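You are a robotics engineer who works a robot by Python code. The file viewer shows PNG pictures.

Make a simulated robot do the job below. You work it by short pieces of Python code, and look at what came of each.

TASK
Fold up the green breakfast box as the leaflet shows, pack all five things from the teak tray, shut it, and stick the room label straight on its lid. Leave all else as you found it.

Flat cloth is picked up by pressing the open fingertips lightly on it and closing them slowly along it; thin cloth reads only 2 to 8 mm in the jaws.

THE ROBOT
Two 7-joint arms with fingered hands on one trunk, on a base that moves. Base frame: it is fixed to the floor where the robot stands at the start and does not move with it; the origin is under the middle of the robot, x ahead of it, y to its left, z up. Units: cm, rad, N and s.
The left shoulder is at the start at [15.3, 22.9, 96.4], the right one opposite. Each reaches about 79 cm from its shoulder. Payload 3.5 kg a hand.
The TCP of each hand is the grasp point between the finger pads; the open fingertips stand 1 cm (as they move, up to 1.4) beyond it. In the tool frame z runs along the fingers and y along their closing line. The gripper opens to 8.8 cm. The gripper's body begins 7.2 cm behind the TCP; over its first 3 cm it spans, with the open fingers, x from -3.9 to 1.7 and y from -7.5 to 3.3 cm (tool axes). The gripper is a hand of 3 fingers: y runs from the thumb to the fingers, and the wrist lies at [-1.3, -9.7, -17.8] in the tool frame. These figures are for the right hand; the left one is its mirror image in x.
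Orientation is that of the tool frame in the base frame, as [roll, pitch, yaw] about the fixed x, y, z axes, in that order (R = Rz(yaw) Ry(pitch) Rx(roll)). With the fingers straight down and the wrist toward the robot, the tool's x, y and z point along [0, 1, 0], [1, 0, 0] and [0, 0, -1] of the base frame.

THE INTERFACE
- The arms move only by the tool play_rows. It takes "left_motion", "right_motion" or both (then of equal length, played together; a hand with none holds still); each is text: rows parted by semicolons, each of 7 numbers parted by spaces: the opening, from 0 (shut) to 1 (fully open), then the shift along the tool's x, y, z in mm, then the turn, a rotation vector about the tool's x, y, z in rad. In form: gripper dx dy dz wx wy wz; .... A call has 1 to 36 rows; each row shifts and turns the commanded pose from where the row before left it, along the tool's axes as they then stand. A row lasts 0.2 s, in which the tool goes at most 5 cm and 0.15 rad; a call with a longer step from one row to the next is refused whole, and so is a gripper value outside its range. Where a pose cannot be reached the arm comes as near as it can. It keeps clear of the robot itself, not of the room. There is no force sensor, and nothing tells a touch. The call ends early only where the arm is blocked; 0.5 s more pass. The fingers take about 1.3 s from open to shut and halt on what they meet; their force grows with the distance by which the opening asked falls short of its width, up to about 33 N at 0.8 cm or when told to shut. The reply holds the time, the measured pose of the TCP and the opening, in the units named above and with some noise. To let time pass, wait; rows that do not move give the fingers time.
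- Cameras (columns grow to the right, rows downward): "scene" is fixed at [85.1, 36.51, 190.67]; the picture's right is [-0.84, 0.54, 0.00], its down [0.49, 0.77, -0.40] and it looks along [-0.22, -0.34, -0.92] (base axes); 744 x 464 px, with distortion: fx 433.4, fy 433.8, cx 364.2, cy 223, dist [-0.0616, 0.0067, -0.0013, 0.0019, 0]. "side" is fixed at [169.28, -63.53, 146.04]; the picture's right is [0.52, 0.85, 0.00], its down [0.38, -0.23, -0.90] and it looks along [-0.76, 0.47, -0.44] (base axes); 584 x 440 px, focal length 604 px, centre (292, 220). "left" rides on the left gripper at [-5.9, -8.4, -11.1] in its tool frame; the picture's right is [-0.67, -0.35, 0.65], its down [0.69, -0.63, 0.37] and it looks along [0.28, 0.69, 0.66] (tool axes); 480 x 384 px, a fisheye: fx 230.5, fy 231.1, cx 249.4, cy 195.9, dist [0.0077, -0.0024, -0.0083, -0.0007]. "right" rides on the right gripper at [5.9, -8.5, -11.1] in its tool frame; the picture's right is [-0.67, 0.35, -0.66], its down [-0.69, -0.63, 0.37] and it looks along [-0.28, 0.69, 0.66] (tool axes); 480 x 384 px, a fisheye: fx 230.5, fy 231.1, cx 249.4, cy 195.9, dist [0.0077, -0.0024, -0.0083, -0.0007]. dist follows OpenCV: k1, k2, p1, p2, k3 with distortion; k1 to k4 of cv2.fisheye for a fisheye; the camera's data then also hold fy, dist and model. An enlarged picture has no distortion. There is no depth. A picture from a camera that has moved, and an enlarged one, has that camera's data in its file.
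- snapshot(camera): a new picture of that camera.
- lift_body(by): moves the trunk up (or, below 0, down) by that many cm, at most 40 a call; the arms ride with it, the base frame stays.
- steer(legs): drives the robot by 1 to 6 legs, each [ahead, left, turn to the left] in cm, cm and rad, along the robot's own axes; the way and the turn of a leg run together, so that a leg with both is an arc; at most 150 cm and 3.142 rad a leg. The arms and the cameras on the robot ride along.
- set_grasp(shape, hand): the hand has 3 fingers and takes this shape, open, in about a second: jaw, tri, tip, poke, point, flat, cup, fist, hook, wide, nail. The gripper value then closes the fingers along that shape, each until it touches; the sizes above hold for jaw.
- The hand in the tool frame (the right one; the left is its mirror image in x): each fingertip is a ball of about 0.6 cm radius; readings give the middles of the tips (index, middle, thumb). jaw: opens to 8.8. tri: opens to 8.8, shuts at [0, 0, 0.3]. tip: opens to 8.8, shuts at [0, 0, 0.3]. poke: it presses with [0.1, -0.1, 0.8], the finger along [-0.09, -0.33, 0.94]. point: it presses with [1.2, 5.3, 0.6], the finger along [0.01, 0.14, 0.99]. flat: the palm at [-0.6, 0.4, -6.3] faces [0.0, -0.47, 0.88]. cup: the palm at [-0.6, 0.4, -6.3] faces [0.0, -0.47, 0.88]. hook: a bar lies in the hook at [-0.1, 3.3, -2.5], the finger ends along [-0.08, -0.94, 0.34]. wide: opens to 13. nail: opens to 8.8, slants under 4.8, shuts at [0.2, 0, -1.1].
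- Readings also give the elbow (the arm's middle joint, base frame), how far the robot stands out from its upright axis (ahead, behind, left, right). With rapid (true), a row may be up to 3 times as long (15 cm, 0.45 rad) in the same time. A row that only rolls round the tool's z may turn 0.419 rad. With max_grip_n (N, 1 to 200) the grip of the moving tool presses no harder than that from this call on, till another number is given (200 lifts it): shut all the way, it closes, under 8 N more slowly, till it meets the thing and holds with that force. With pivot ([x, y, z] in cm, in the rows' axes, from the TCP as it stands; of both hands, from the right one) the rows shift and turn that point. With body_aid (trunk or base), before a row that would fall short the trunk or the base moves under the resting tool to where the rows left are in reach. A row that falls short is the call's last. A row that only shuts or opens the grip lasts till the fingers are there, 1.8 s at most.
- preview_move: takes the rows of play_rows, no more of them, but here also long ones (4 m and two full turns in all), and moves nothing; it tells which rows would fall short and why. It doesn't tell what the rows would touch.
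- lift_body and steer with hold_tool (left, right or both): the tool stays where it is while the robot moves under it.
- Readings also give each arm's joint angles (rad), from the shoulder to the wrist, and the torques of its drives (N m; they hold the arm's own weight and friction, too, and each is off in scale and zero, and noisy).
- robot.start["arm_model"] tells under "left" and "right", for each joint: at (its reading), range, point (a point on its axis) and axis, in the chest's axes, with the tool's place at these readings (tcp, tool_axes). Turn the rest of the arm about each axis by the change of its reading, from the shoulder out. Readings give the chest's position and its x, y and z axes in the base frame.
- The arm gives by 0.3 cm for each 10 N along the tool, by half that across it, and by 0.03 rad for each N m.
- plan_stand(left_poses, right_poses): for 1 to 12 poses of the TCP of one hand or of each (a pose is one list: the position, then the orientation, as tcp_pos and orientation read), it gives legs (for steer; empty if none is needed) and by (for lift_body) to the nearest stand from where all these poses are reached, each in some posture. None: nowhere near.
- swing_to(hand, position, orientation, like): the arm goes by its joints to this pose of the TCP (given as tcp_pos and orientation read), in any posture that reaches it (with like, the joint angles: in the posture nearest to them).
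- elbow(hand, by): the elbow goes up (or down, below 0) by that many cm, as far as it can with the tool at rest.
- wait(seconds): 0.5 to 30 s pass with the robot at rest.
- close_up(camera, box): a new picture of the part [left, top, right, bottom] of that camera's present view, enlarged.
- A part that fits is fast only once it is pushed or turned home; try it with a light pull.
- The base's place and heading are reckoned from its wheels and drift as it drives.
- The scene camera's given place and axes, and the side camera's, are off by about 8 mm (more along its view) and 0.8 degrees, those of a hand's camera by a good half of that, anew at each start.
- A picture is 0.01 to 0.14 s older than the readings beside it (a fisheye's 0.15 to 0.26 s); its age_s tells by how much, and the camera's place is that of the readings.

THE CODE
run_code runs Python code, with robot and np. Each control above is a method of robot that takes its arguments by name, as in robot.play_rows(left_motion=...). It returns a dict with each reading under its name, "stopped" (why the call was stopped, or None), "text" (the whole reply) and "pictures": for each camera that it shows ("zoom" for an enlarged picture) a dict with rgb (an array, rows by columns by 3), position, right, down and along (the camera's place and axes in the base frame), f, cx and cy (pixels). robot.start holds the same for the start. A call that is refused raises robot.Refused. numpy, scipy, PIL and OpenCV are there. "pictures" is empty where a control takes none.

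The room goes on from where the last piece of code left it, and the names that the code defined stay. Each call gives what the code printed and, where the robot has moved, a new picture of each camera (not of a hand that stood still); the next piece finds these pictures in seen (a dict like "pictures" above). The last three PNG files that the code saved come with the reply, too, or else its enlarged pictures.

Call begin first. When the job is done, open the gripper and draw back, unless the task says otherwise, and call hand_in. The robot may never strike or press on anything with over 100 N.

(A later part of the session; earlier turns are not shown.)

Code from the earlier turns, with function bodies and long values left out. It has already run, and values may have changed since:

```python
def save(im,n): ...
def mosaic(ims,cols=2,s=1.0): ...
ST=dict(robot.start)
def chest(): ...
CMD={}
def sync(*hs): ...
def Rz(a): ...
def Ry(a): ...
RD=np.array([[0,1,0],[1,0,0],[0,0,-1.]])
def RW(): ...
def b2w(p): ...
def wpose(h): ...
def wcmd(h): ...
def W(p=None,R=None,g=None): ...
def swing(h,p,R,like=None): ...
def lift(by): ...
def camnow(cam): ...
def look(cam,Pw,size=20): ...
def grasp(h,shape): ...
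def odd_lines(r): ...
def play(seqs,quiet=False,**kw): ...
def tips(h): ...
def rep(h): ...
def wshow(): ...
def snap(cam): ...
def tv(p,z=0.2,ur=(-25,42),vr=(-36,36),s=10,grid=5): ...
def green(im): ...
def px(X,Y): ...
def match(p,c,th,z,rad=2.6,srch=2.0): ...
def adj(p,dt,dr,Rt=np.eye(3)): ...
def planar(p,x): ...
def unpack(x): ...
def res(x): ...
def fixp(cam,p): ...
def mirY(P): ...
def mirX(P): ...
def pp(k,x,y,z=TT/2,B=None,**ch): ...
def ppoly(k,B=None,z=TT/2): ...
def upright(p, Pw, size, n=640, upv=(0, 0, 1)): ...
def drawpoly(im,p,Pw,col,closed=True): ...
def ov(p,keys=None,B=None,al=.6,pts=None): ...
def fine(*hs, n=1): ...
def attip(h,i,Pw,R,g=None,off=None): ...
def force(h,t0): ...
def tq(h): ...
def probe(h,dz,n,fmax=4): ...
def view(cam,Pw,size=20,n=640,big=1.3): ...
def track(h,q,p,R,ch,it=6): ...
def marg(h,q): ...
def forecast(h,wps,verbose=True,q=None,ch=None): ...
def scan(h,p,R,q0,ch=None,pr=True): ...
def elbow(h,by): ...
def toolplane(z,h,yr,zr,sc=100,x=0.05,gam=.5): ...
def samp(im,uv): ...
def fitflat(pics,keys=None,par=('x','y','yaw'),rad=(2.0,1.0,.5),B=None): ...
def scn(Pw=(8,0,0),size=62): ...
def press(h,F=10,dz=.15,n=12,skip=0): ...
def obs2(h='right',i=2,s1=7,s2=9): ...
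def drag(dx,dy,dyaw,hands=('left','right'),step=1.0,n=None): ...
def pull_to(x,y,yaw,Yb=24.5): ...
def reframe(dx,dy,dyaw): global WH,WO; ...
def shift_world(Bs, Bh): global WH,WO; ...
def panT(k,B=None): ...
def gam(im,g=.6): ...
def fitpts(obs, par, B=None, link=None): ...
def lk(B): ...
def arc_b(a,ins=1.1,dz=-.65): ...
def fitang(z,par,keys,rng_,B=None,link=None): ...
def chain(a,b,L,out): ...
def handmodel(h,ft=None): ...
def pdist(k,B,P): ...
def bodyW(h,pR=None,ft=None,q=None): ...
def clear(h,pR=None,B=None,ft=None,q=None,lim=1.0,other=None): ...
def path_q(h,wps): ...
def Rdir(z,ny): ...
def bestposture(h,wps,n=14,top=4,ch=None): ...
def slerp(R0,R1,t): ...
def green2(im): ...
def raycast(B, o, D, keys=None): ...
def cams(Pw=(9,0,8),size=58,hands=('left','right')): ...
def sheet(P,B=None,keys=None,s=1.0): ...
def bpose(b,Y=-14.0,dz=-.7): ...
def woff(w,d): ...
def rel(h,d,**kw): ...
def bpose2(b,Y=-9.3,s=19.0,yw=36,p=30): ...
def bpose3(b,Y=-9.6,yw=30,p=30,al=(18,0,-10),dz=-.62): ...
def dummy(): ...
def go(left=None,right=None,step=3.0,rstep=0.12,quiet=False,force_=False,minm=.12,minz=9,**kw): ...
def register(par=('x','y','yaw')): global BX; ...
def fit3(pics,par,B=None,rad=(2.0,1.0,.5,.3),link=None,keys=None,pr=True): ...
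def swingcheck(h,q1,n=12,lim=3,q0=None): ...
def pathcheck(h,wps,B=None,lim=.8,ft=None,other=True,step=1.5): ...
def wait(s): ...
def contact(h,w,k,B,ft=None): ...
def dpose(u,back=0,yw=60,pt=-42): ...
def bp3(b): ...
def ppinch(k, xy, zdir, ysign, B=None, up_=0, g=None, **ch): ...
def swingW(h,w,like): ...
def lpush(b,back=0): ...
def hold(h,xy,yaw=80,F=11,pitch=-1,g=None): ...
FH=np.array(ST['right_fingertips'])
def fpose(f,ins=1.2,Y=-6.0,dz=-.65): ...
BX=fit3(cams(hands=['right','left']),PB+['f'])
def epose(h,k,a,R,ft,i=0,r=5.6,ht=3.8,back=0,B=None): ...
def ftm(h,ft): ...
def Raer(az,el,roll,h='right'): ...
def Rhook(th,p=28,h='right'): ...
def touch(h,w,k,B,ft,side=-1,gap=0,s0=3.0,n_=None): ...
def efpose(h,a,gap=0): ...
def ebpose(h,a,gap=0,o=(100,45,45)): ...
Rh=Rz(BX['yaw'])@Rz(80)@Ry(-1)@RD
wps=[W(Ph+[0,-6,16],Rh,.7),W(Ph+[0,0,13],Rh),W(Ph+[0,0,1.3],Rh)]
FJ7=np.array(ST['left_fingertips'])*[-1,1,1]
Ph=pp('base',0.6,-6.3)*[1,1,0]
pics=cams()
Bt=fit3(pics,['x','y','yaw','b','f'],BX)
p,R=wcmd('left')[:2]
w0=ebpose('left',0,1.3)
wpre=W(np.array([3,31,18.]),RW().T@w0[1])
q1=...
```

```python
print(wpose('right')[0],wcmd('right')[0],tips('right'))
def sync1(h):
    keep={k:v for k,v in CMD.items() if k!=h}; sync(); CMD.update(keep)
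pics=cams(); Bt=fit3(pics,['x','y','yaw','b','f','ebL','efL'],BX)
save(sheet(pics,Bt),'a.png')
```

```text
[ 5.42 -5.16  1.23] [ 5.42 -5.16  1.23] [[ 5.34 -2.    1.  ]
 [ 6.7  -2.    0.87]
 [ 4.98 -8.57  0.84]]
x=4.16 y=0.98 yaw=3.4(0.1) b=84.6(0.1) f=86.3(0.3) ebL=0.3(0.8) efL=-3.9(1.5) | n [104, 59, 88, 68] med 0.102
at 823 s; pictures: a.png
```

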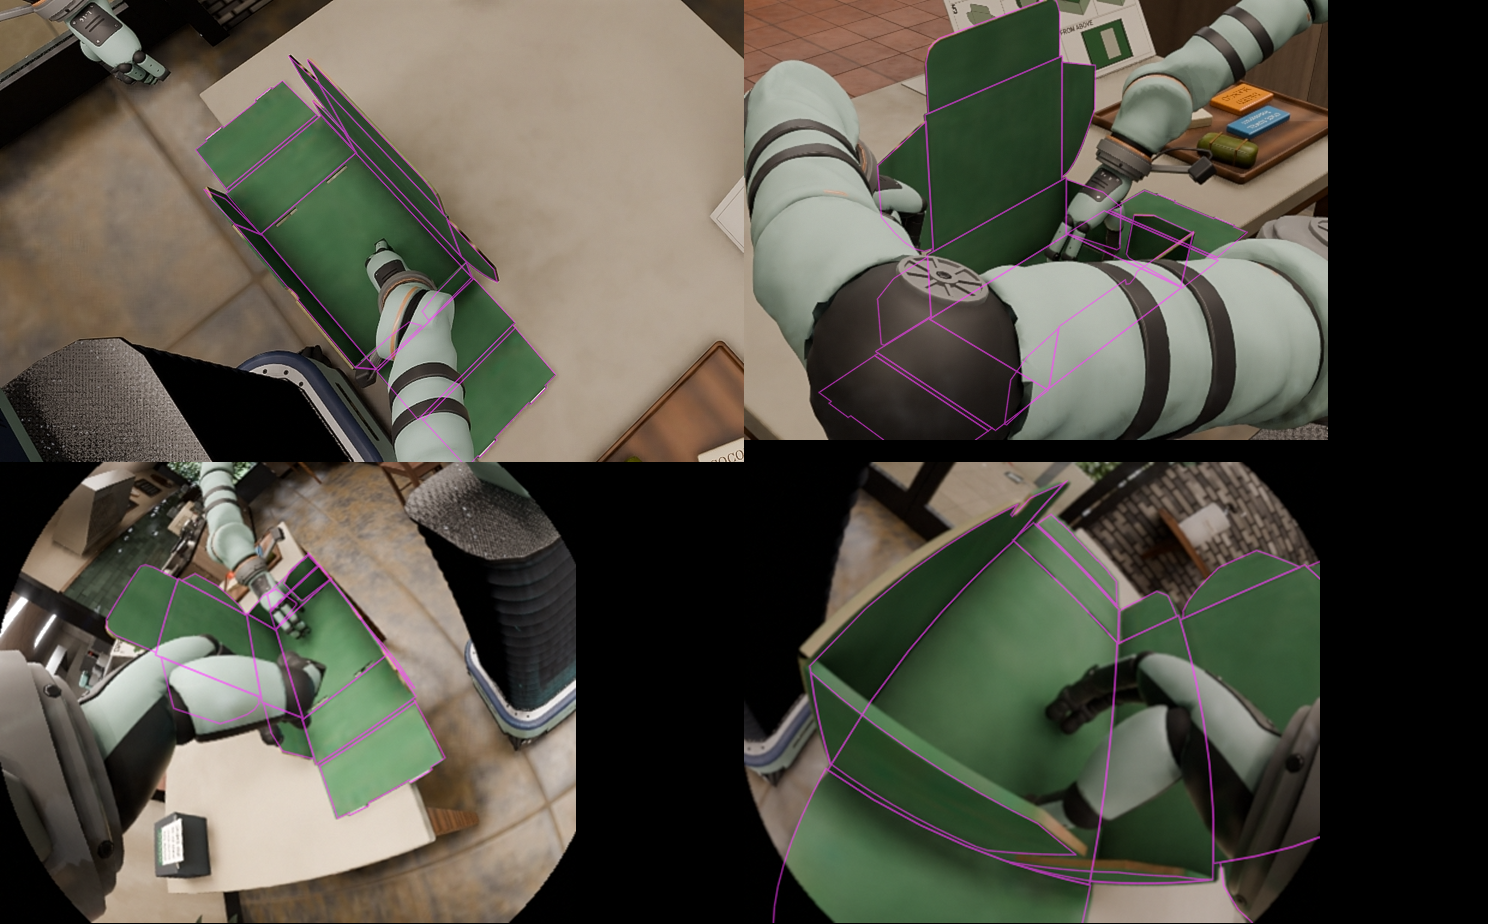

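```python
BX.update({k:Bt[k] for k in ('x','y','yaw','f','b')}); BX['ebL']=0
t0=tq('right'); rel('right',[0,0,.7]); print(force('right',t0),wpose('right')[0],tips('right')[:,2]); sync('right'); press('right',11,.15)
swingW('left',wpre,list(q1))
w0=ebpose('left',0,1.3); wps=[woff(w0,[0,6,3]),woff(w0,[0,4,0]),w0]
pathcheck('left',wps); forecast('left',wps+[ebpose('left',a) for a in (0,30,60,90,115)])
go(left=wps,quiet=True); fine('left')
go(left=[ebpose('left',a) for a in (0,15,30,45)],quiet=True)
pics=cams(); Bt=fit3(pics,['x','y','yaw','b','f','ebL'],dict(BX,ebL=40,b=89))
save(sheet(pics,Bt),'a.png')
```

```text
[ -1.7    1.54 -12.27] [ 5.45 -5.33  1.5 ] [1.3  1.24 1.13]
right press [-0.79 -1.26 11.71] cmd z 0.75 tips z [0.85 0.8  0.78]
left swing None [ 3.08 31.03 17.98] [ 1.5   1.86 -1.64  1.82 -0.12  1.1   1.49] elbow [-27.74  52.85  36.56]
left rows 18 {}
left {'margin': 0.64, 'joint': 4.0, 'row': 17.0, 'n': 18.0, 'elbowZ': 25.8, 'err': 0.17, 'sv': 8.2} end q [ 1.25  1.29 -1.5   1.87  0.32  0.42  1.26] elbow [-14.97  48.66  25.78]
x=3.81 y=0.93 yaw=4.6(0.1) b=92.1(0.1) f=86.7(0.3) ebL=35.0(1.2) | n [65, 67, 42, 65] med 0.093
at 835 s; pictures: scene, left, side, a.png
```

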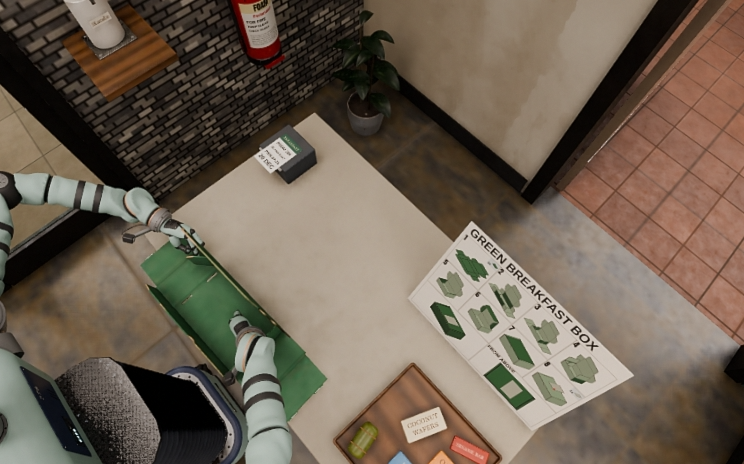

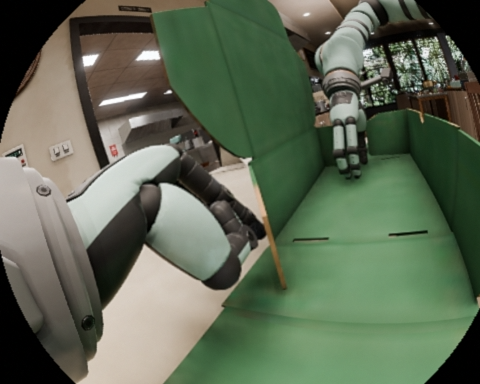

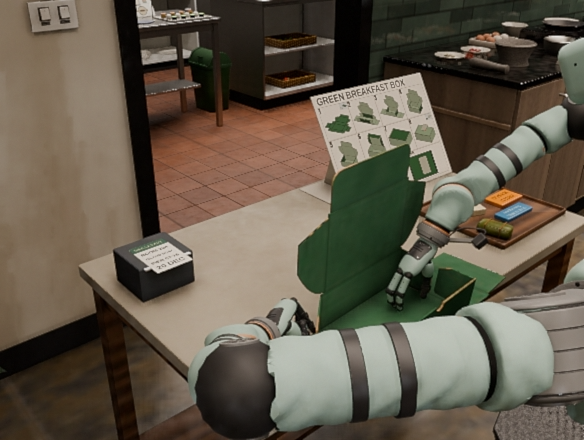

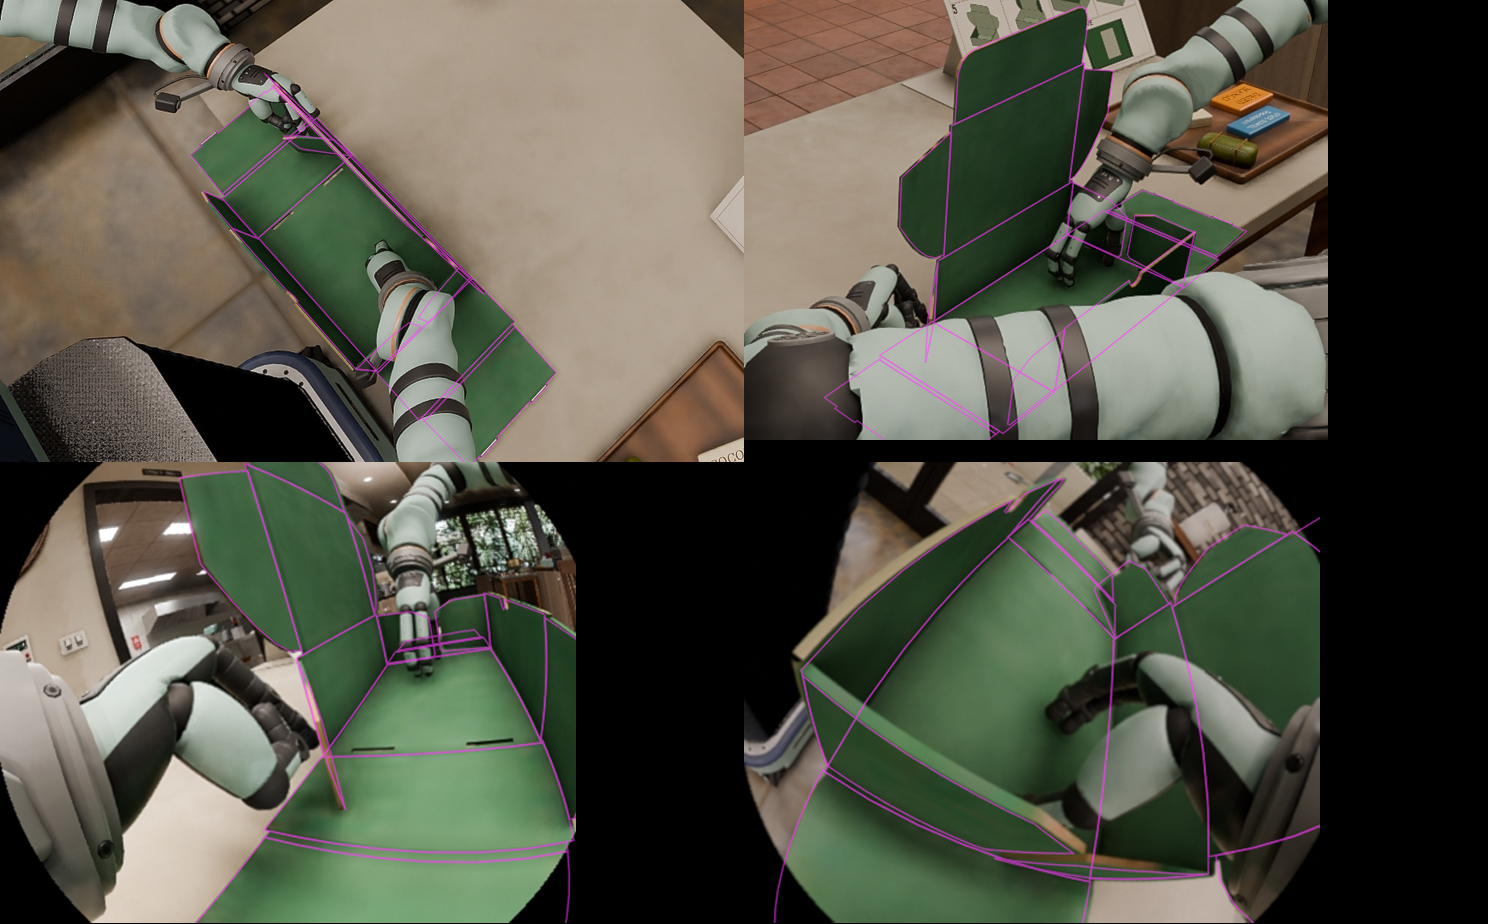

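```python
BX.update({k:Bt[k] for k in ('x','y','yaw','f')}); BX['b']=91
go(left=[ebpose('left',a) for a in (44,56,68,80,90,100,108,114)],quiet=True)
pics=cams(); Bt1=fit3(pics,['x','y','yaw','b','f','ebL'],dict(BX,ebL=115))
wait(15)
go(left=[ebpose('left',a) for a in (105,95,85,75)],quiet=True)
pics2=cams(); Bt=fit3(pics2,['x','y','yaw','b','f','ebL'],dict(BX,ebL=88,b=85))
save(mosaic([ov(pics[0],None,Bt1),ov(pics2[0],None,Bt),ov(pics[2],None,Bt1),ov(pics2[2],None,Bt)],2,1.),'a.png')
```

```text
x=3.85 y=0.98 yaw=4.6(0.1) b=91.5(0.1) f=86.4(0.3) ebL=121.5(1.4) | n [62, 66, 37, 58] med 0.095
x=3.85 y=0.99 yaw=4.6(0.1) b=86.1(0.1) f=86.5(0.3) ebL=90.6(2.8) | n [103, 73, 48, 58] med 0.081
at 853 s; pictures: scene, left, side, a.png
```

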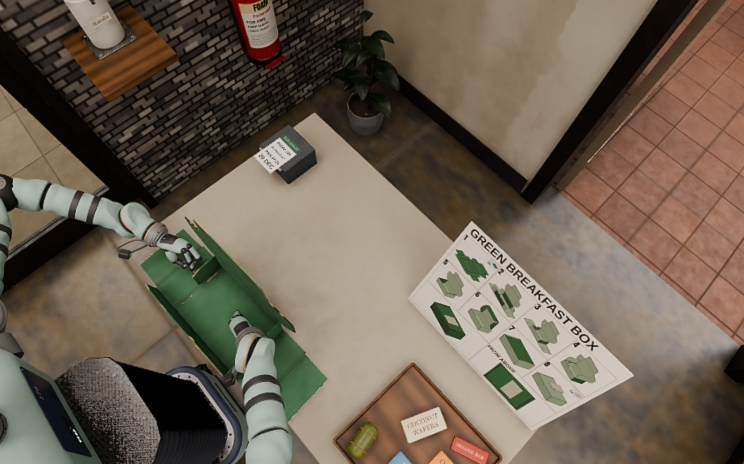

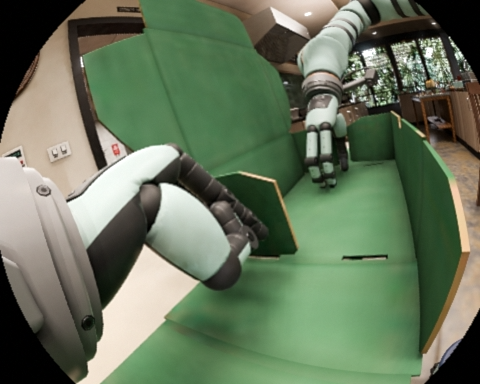

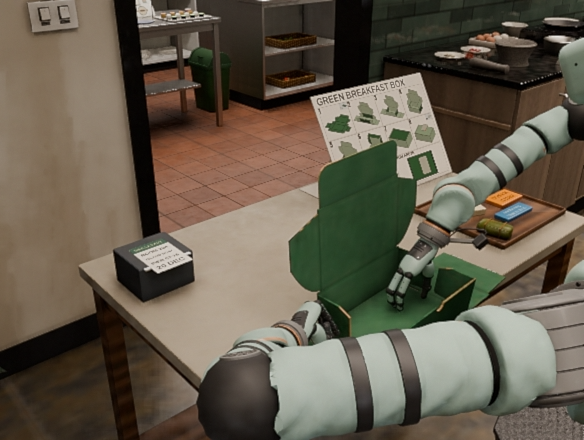

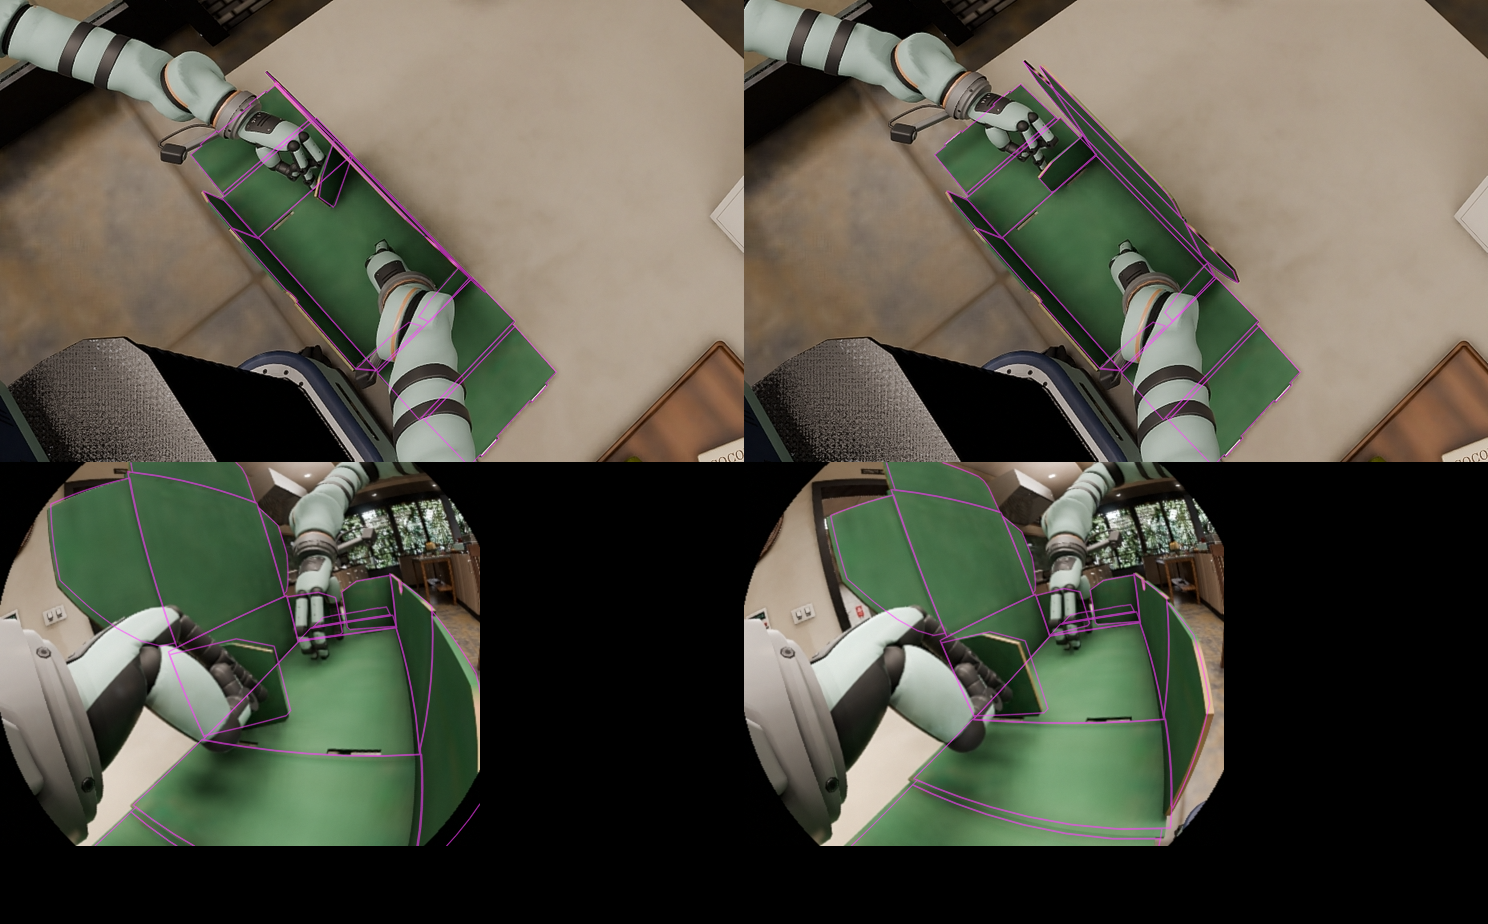

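```python
BX.update({k:Bt[k] for k in ('x','y','yaw','f','b')}); BX['ebL']=88; BX['efL']=-2
p,R=wcmd('left')[:2]
go(left=[W(p+[0,5,2],R),W(np.array([2,28,16.]),R)],quiet=True)
grasp('left','hook'); sync('left')
w0=efpose('left',0,1.5); wpre=woff(w0,[-1,4,11])
wps=[wpre,woff(w0,[-1,1,3]),w0]+[efpose('left',a) for a in (0,30,60,90,115)]
r=bestposture('left',wps)
for t in r[:3]: swingcheck('left',t[1],lim=4)
dummy()
```

```text
left hook [[-0.68, 2.9, -1.38], [0.89, 3.34, -0.73], [-4.11, 4.12, -3.66]] 4.0
  start [ 2.56  1.31 -2.15  2.36 -1.39  1.41  0.52] end [ 2.28  0.77 -2.11  2.07 -1.58  1.15 -0.33] margin 0.14 elbowZ 43 sv 9.3
  start [ 2.51  1.32 -2.09  2.36  2.55 -1.44 -1.79] end [ 2.08  0.85 -1.86  2.07  2.15 -1.42 -2.7 ] margin 0.14 elbowZ 39 sv 9.9
  start [ 1.67  1.34 -1.09  2.36  2.67 -2.03 -1.3 ] end [ 1.41  0.79 -1.09  2.07  2.29 -2.33 -2.24] margin 0.14 elbowZ 22 sv 11.5
  start [ 1.7   1.34 -1.13  2.36 -1.81  2.    0.5 ] end [ 1.79  0.89 -1.53  2.08 -2.09  1.77 -0.48] margin 0.14 elbowZ 28 sv 13.1
swing tcp range [-7.55 17.43 13.98] [ 1.78 28.08 16.33] {}
swing tcp range [-6.07 18.95 14.57] [12.98 28.08 18.85] {'idx-dL': -0.7, 'idxtip-dL': -0.2, 'mid-dL': -0.4, 'midtip-dL': -0.2, 'thbtip-dL': 2.3, 'thb-dL': 2.5, 'idx-l': 2.3, 'mid-l': 1.6, 'thbtip-l': 3.9, 'idx-t': 3.3, 'mid-t': 3.4, 'palm-dL': 2.8, 'idxtip-l': 3.5, 'midtip-l': 3.1}
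swing tcp range [-6.07 20.02 13.61] [14.   28.08 18.68] {'idx-dL': -0.2, 'idxtip-dL': -0.3, 'midtip-dL': 0.6, 'thb-dL': 1.0, 'thbtip-dL': 0.5, 'mid-dL': -0.8, 'palm-dL': 1.6, 'idx-l': 3.1, 'mid-l': 3.4}
at 856 s; pictures: scene, left, side, a.png
```

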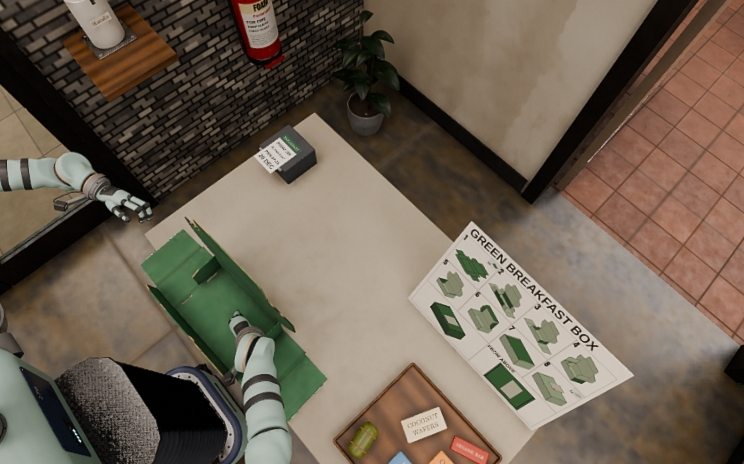

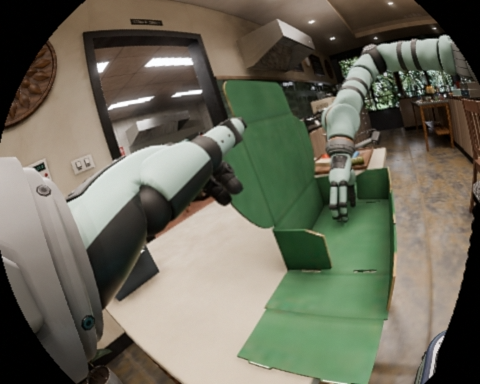

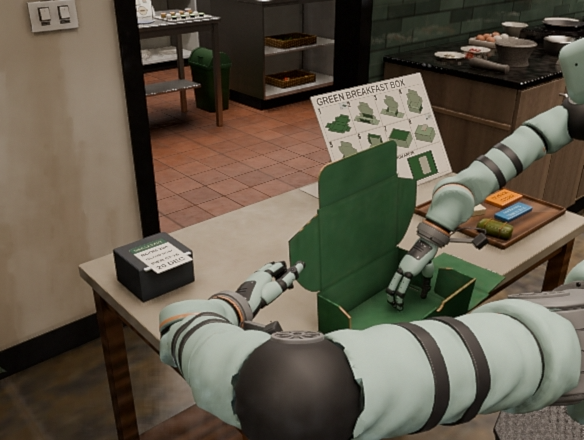

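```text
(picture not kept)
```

```python
def efpose(h,a,gap=0,p=20):
    k='ef'+h[0].upper(); w=epose(h,k,a,Rhook(np.interp(a,[0,115],[20,90]),p,h),FH,r=5.4,ht=4.4)
    return touch(h,w,k,dict(BX,**{k:a}),ftm(h,FH),gap=gap)
w0=efpose('left',-2,1.5); wpre=woff(w0,[0,4,10])
wps=[wpre,woff(w0,[-.5,1,3]),w0]+[efpose('left',a) for a in (0,30,60,90,115)]
q1=track('left',np.array([2.3,1.2,-2.0,2.2,-1.5,1.5,0.5]),wpre[0],wpre[1],chest())[0]; print(q1)
swingcheck('left',q1,lim=4)
swingW('left',wpre,list(q1))
pathcheck('left',wps[1:3]); forecast('left',wps[1:])
go(left=wps[1:3],quiet=True); fine('left')
go(left=[efpose('left',a) for a in (0,15,30,45,60)],quiet=True)
pics=cams(); Bt=fit3(pics,['x','y','yaw','b','f','efL'],dict(BX,efL=55,f=89))
save(sheet(pics,Bt),'a.png')
```

```text
[ 2.34  1.27 -1.98  2.27 -1.41  1.57  0.44]
swing tcp range [-7.59 17.85 13.09] [ 1.78 28.08 16.33] {}
left swing None [-6.04 19.81 14.21] [ 2.32  1.29 -1.92  2.28 -1.44  1.61  0.45] elbow [-14.32  42.54  44.28]
left rows 9 {}
left {'margin': 0.23, 'joint': 4.0, 'row': 1.0, 'n': 18.0, 'elbowZ': 39.3, 'err': 0.17, 'sv': 11.2} end q [ 2.2   0.72 -1.99  2.01 -1.7   1.43 -0.38] elbow [-5.15 28.3  41.45]
x=3.92 y=1.01 yaw=4.3(0.1) b=86.2(0.1) f=93.0(0.3) efL=56.7(1.1) | n [91, 91, 33, 56] med 0.069
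at 863 s; pictures: scene, left, side, a.png
```

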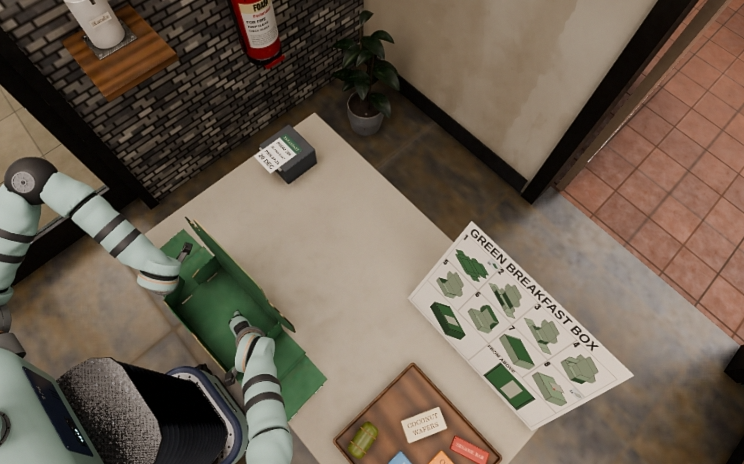

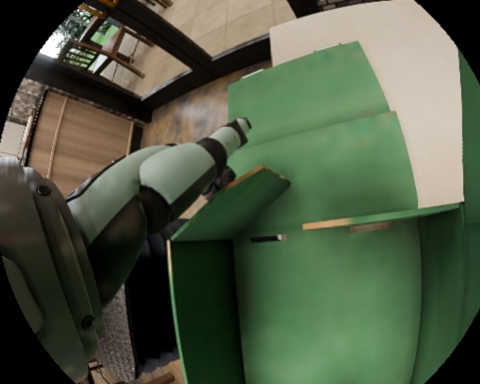

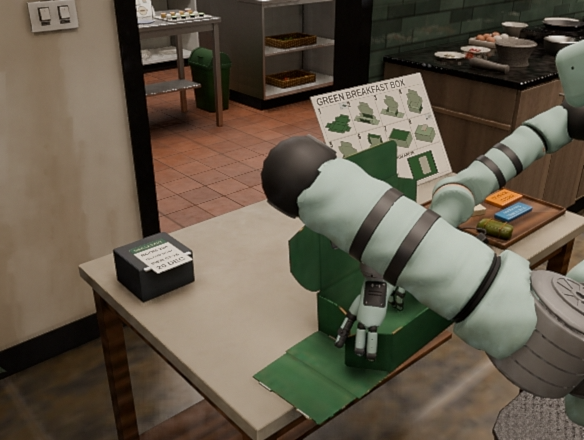

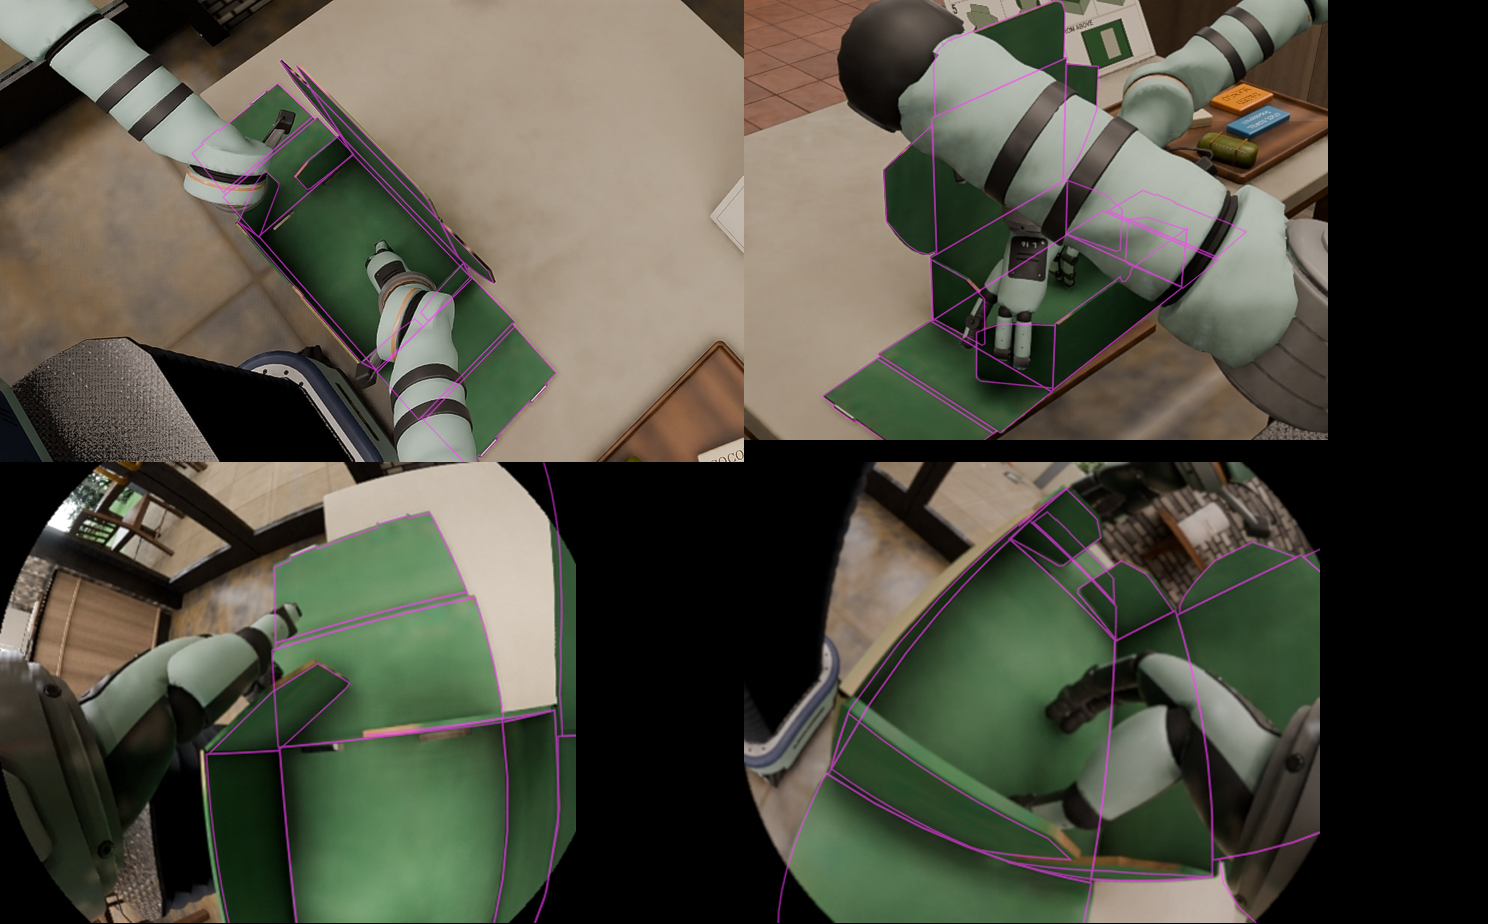

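```python
BX.update({k:Bt[k] for k in ('x','y','yaw','b')}); BX['f']=91
wps=[efpose('left',a) for a in (68,80,90,100,108,117)]
print(clear('left',wps[-1],dict(BX,efL=117),None,None,1.0))
go(left=wps,quiet=True)
pics=cams(); Bt1=fit3(pics,['x','y','yaw','b','f','efL'],dict(BX,efL=117))
wait(15)
go(left=[efpose('left',a) for a in (105,95,85,72)],quiet=True)
pics2=cams(); Bt=fit3(pics2,['x','y','yaw','b','f','efL'],dict(BX,efL=88,f=86))
save(mosaic([ov(pics[0],None,Bt1),ov(pics2[0],None,Bt),ov(pics[2],None,Bt1),ov(pics2[2],None,Bt)],2,1.),'a.png')
```

```text
{'thb-ebL': 0.3, 'thbtip-ebL': -0.5, 'idxtip-efL': 0.4, 'midtip-efL': -0.1}
x=3.92 y=0.97 yaw=4.2(0.1) b=86.2(0.1) f=91.3(0.3) efL=117.0(2.7) | n [84, 80, 24, 47] med 0.070
x=3.86 y=0.97 yaw=4.4(0.1) b=86.1(0.1) f=87.6(0.3) efL=90.1(1.4) | n [91, 90, 32, 53] med 0.080
at 881 s; pictures: scene, left, side, a.png
```

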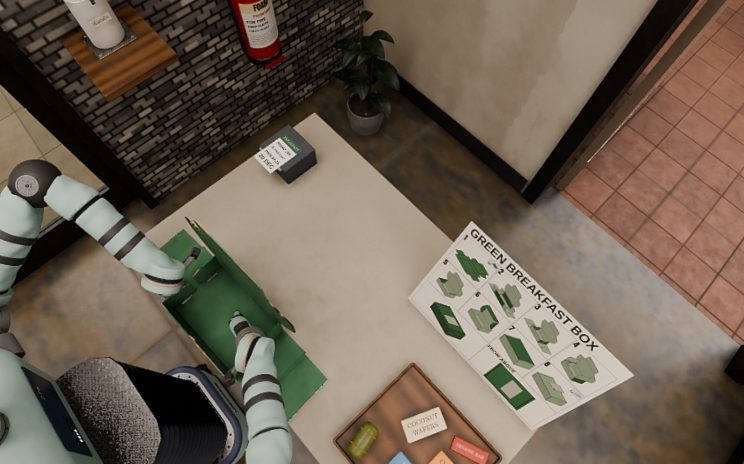

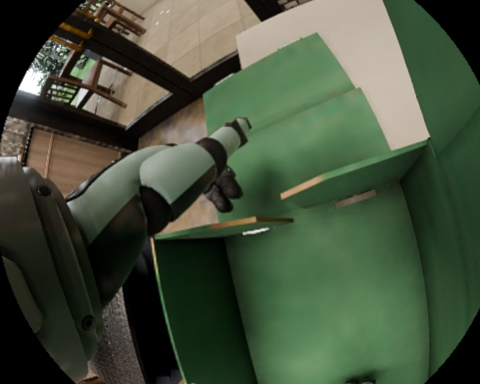

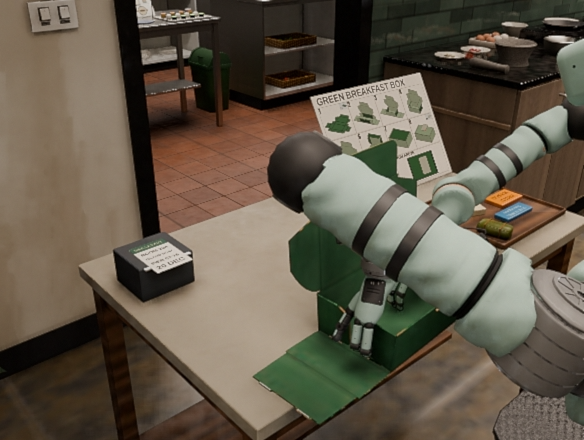

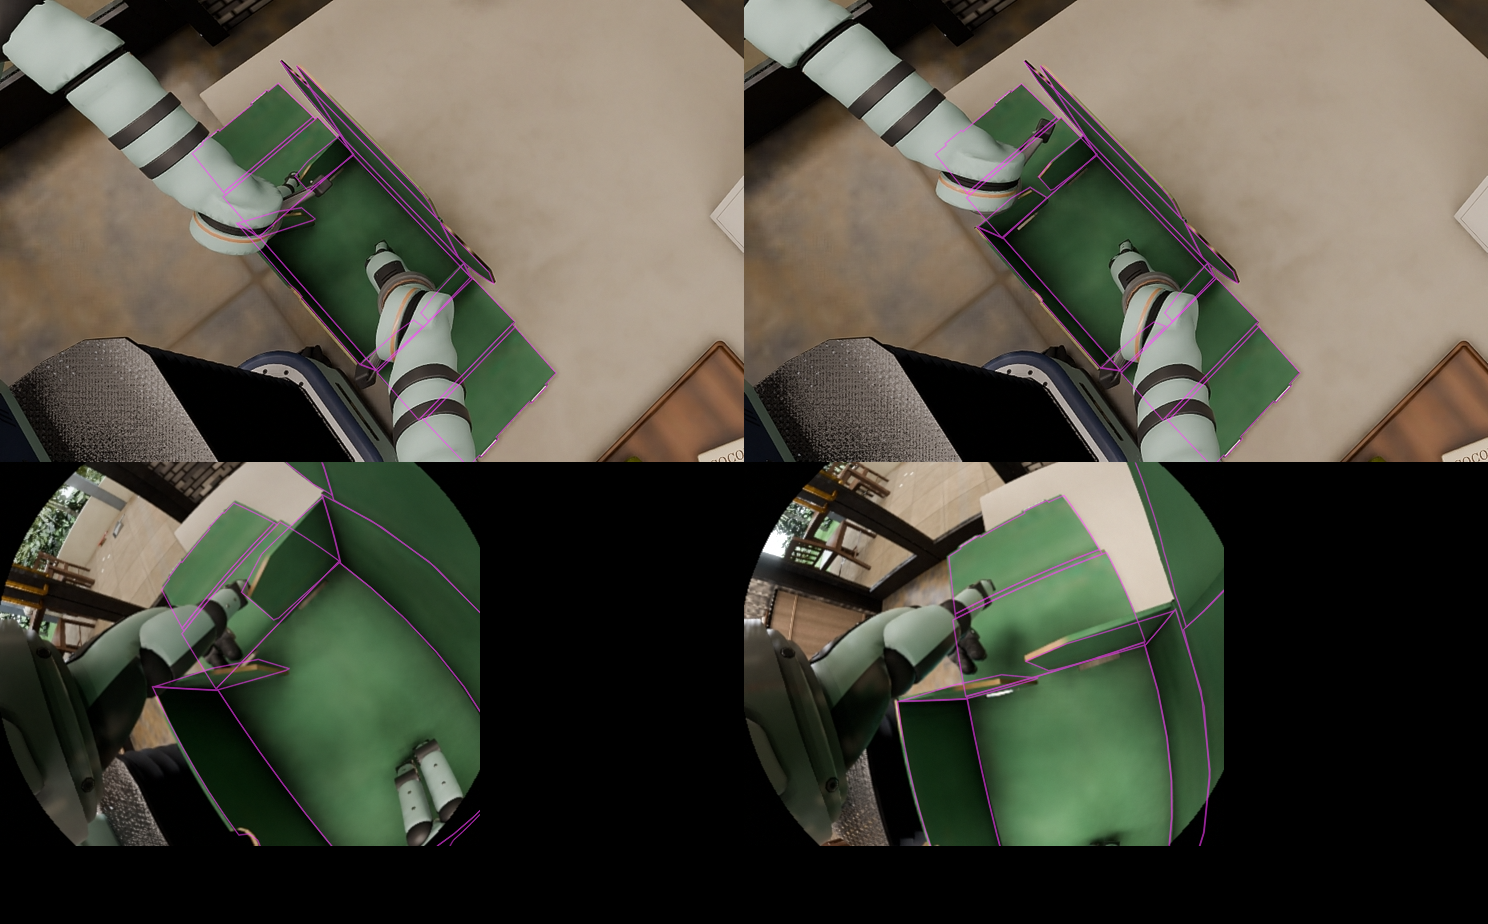

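```python
BX.update({k:Bt[k] for k in ('x','y','yaw','b','f')}); BX['efL']=89; BX['ebL']=87
def sB(S,s,r,B=None): return dict(B or BX,**{'s'+S:s,'p'+S:r/2,'i'+S:r/2})
def spose(h,s,r,ins,X=-5.2,p=28,th=90,dz=-.65,tch=False,gap=0):
    S=h[0].upper(); sy=1 if S=='L' else -1; B=sB(S,s,r)
    w=attip(h,0,pp('i'+S,X,sy*(28.48-ins),dz,B=B),Rhook(th,p,h),off=ftm(h,FH)[0])
    return touch(h,w,'i'+S,B,ftm(h,FH),gap=gap,s0=1.5) if tch else w
oth=bodyW('right',None,None,np.array(ST['right_joint angles']))
SP=[(0,0,1.2,28),(10,5,1.4,28),(20,10,1.6,28),(35,15,2.0,26),(50,15,2.4,24),(65,15,2.6,22),(80,15,2.6,20),(90,25,2.6,18),(90,50,2.6,18),(90,75,2.6,18),(90,100,2.6,18),(90,120,2.6,18)]
for s,r,ins,p in SP:
    w=spose('left',s,r,ins,p=p); print(s,r,b2w(w[0]),clear('left',w,sB('L',s,r),None,None,.9,oth))
w0=spose('left',0,0,1.2,dz=-1.1)
pre=[W(wcmd('left')[0]+[0,4,1],wcmd('left')[1]),woff(w0,[0,3.0,6]),woff(w0,[0,3.0,0]),w0]
pathcheck('left',pre); forecast('left',pre+[spose('left',s,r,ins,p=p) for s,r,ins,p in SP])
dummy()
```

```text
0 0 [-3.9  24.61 -0.44] {'idx-iL': -0.4, 'idxtip-iL': -0.1, 'mid-iL': 0.0, 'midtip-iL': 0.6, 'thbtip-iL': 0.4, 'thbtip-table': 0.2}
10 5 [-3.88 24.25  2.71] {'idx-iL': 0.0, 'idxtip-iL': -0.1, 'mid-iL': 0.4, 'midtip-iL': 0.6, 'thb-iL': 0.7, 'thbtip-iL': 0.3}
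20 10 [-3.8  23.24  5.66] {'idx-iL': 0.5, 'idxtip-iL': -0.1, 'mid-iL': 0.7, 'midtip-iL': 0.5, 'thb-iL': 0.2, 'thbtip-iL': 0.4}
35 15 [-3.61 20.77  9.01] {'idxtip-iL': -0.1, 'midtip-iL': 0.4, 'thb-iL': -0.2, 'thbtip-iL': 0.7}
50 15 [-3.39 17.95 11.12] {'idxtip-iL': -0.0, 'midtip-iL': 0.3, 'thb-iL': -0.1}
65 15 [-3.15 14.79 12.59] {'idxtip-iL': 0.0, 'midtip-iL': 0.2, 'thb-iL': 0.2}
80 15 [-2.88 11.37 13.38] {'idxtip-iL': 0.1, 'midtip-iL': 0.1, 'thb-iL': 0.7}
90 25 [-2.63  8.08 13.17] {'idxtip-iL': 0.1, 'midtip-iL': -0.1}
90 50 [-2.47  6.02 12.04] {'idxtip-iL': 0.2, 'midtip-iL': -0.3}
90 75 [-2.36  4.62 10.16] {'idxtip-iL': 0.2, 'mid-iL': 0.6, 'midtip-iL': -0.4}
90 100 [-2.32  4.12  7.88] {'mid-f': 0.8, 'midtip-f': 0.8, 'idx-iL': 0.3, 'idxtip-iL': 0.2, 'mid-iL': -0.0, 'midtip-iL': -0.5}
90 120 [-2.35  4.43  6.04] {'mid-f': 0.5, 'midtip-f': 0.7, 'idx-iL': -0.4, 'idxtip-iL': 0.2, 'mid-iL': -0.5, 'midtip-iL': -0.5, 'thbtip-iL': 0.7}
left rows 18 {'thbtip-table': (-0.2, 15), 'idxtip-iL': (0.3, 16), 'idx-iL': (0.1, 17), 'mid-iL': (0.4, 17), 'thb-iL': (0.6, 17), 'thbtip-iL': (0.2, 17)}
left {'margin': 0.15, 'joint': 4.0, 'row': 14.0, 'n': 29.0, 'elbowZ': 38.7, 'err': 0.17, 'sv': 9.6} end q [ 2.27  0.58 -1.94  1.97 -1.61  1.48 -0.33] elbow [-5.28 23.87 42.66]
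at 881 s; pictures: a.png
```

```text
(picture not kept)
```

```python
def sp(h,s,r,dz=-.65,ins=None):
    t=s+r*.5
    return spose(h,s,r,np.interp(t,[0,20,45,70],[1.2,1.55,2.1,2.6]) if ins is None else ins,X=np.interp(t,[0,15,70],[-5.5,-5.5,-3]),p=np.interp(t,[0,25,90],[28,28,18]),th=np.interp(t,[0,20,70],[78,78,90]),dz=dz)
w0=sp('left',0,0,dz=-1.0)
pre=[W(wcmd('left')[0]+[0,4,1],wcmd('left')[1]),woff(w0,[0,3.0,6]),woff(w0,[0,3.0,0])]
pathcheck('left',pre+[w0])
go(left=pre,quiet=True); fine('left'); go(left=w0,quiet=True); print(tips('left'))
a=fixp('left',snap('left'))
go(left=[sp('left',s,r) for s,r in ((0,0),(5,3),(10,5),(20,10),(28,13),(35,15))],quiet=True)
pics=cams()
def lkL(B): B['pL']=B['iL']
def lkR(B): B['pR']=B['iR']
Bt=fit3(pics,['x','y','yaw','b','sL','iL'],sB('L',35,15),link=lkL)
save(sheet(pics,Bt),'a.png')
```

```text
left rows 18 {'midtip-iL': (0.8, 14), 'thbtip-table': (0.6, 15), 'idxtip-iL': (0.2, 16), 'idx-iL': (0.0, 17), 'mid-iL': (0.3, 17), 'thb-iL': (0.8, 17), 'thbtip-iL': (0.6, 17)}
[[-3.74 27.9  -0.91]
 [-5.24 27.42 -1.65]
 [-1.15 30.79  0.35]]
x=3.95 y=0.98 yaw=4.1(0.1) b=86.2(0.1) sL=34.6(0.7) iL=8.3(0.8) | n [98, 65, 37, 54] med 0.072
at 887 s; pictures: scene, left, side, a.png
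```

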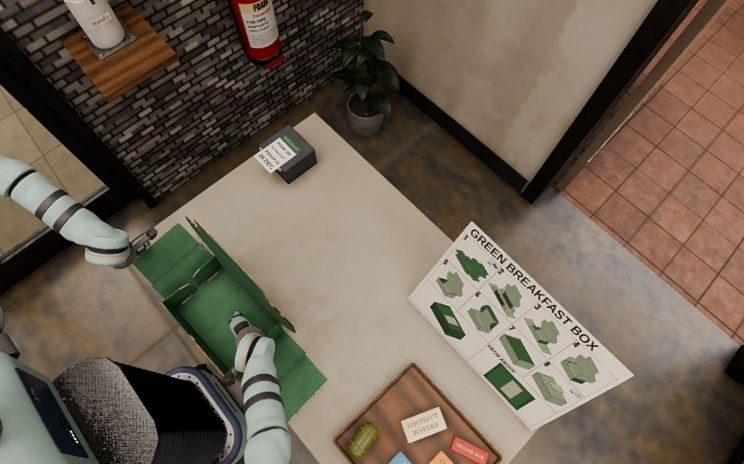

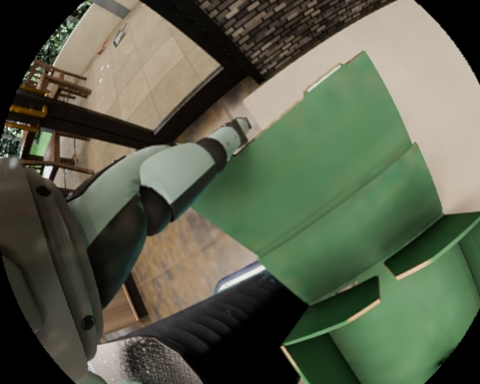

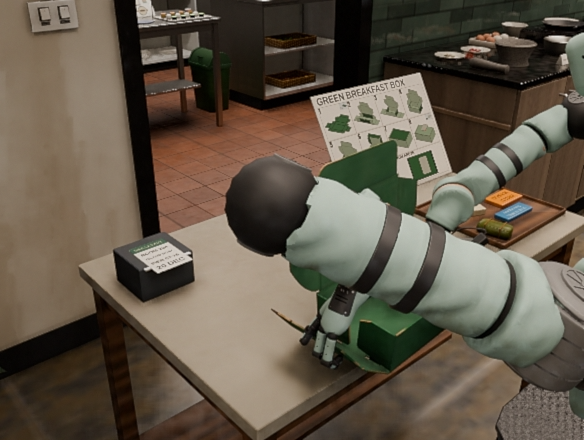

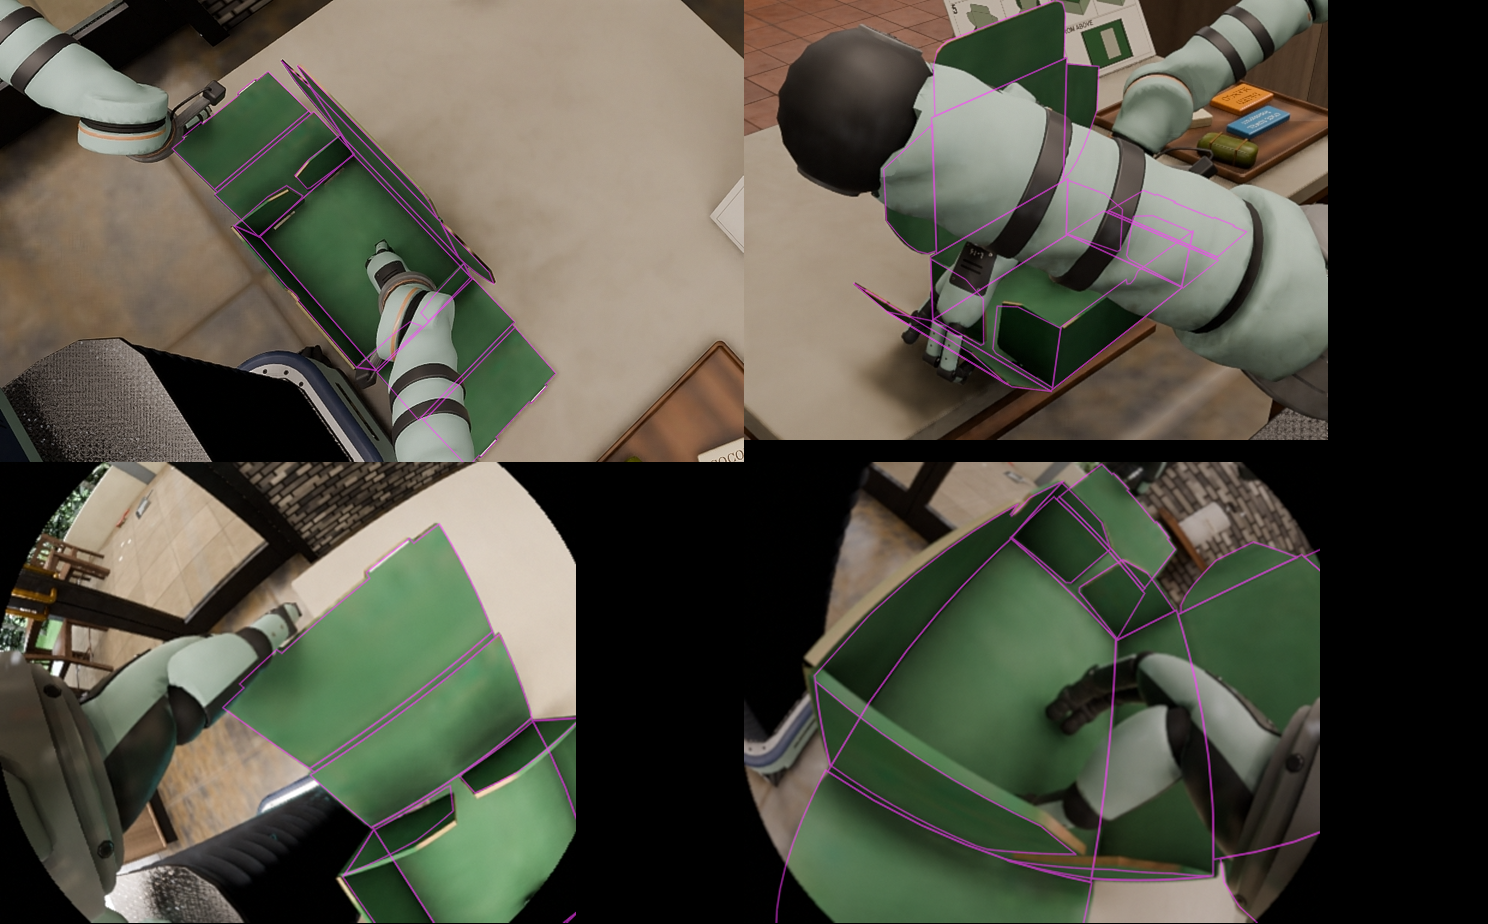

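```python
BX.update({k:Bt[k] for k in ('x','y','yaw','b')})
go(left=[sp('left',s,r) for s,r in ((42,18),(50,20),(58,22),(66,23),(74,24),(80,25))],quiet=True)
pics=cams()
Bt=fit3(pics,['x','y','yaw','b','f','sL','iL'],sB('L',80,25),link=lkL)
save(sheet(pics,Bt),'a.png')
```

```text
x=4.01 y=0.96 yaw=4.0(0.1) b=86.3(0.1) f=87.5(0.3) sL=84.0(0.6) iL=8.8(0.6) | n [91, 81, 27, 46] med 0.054
at 888 s; pictures: scene, left, side, a.png
```

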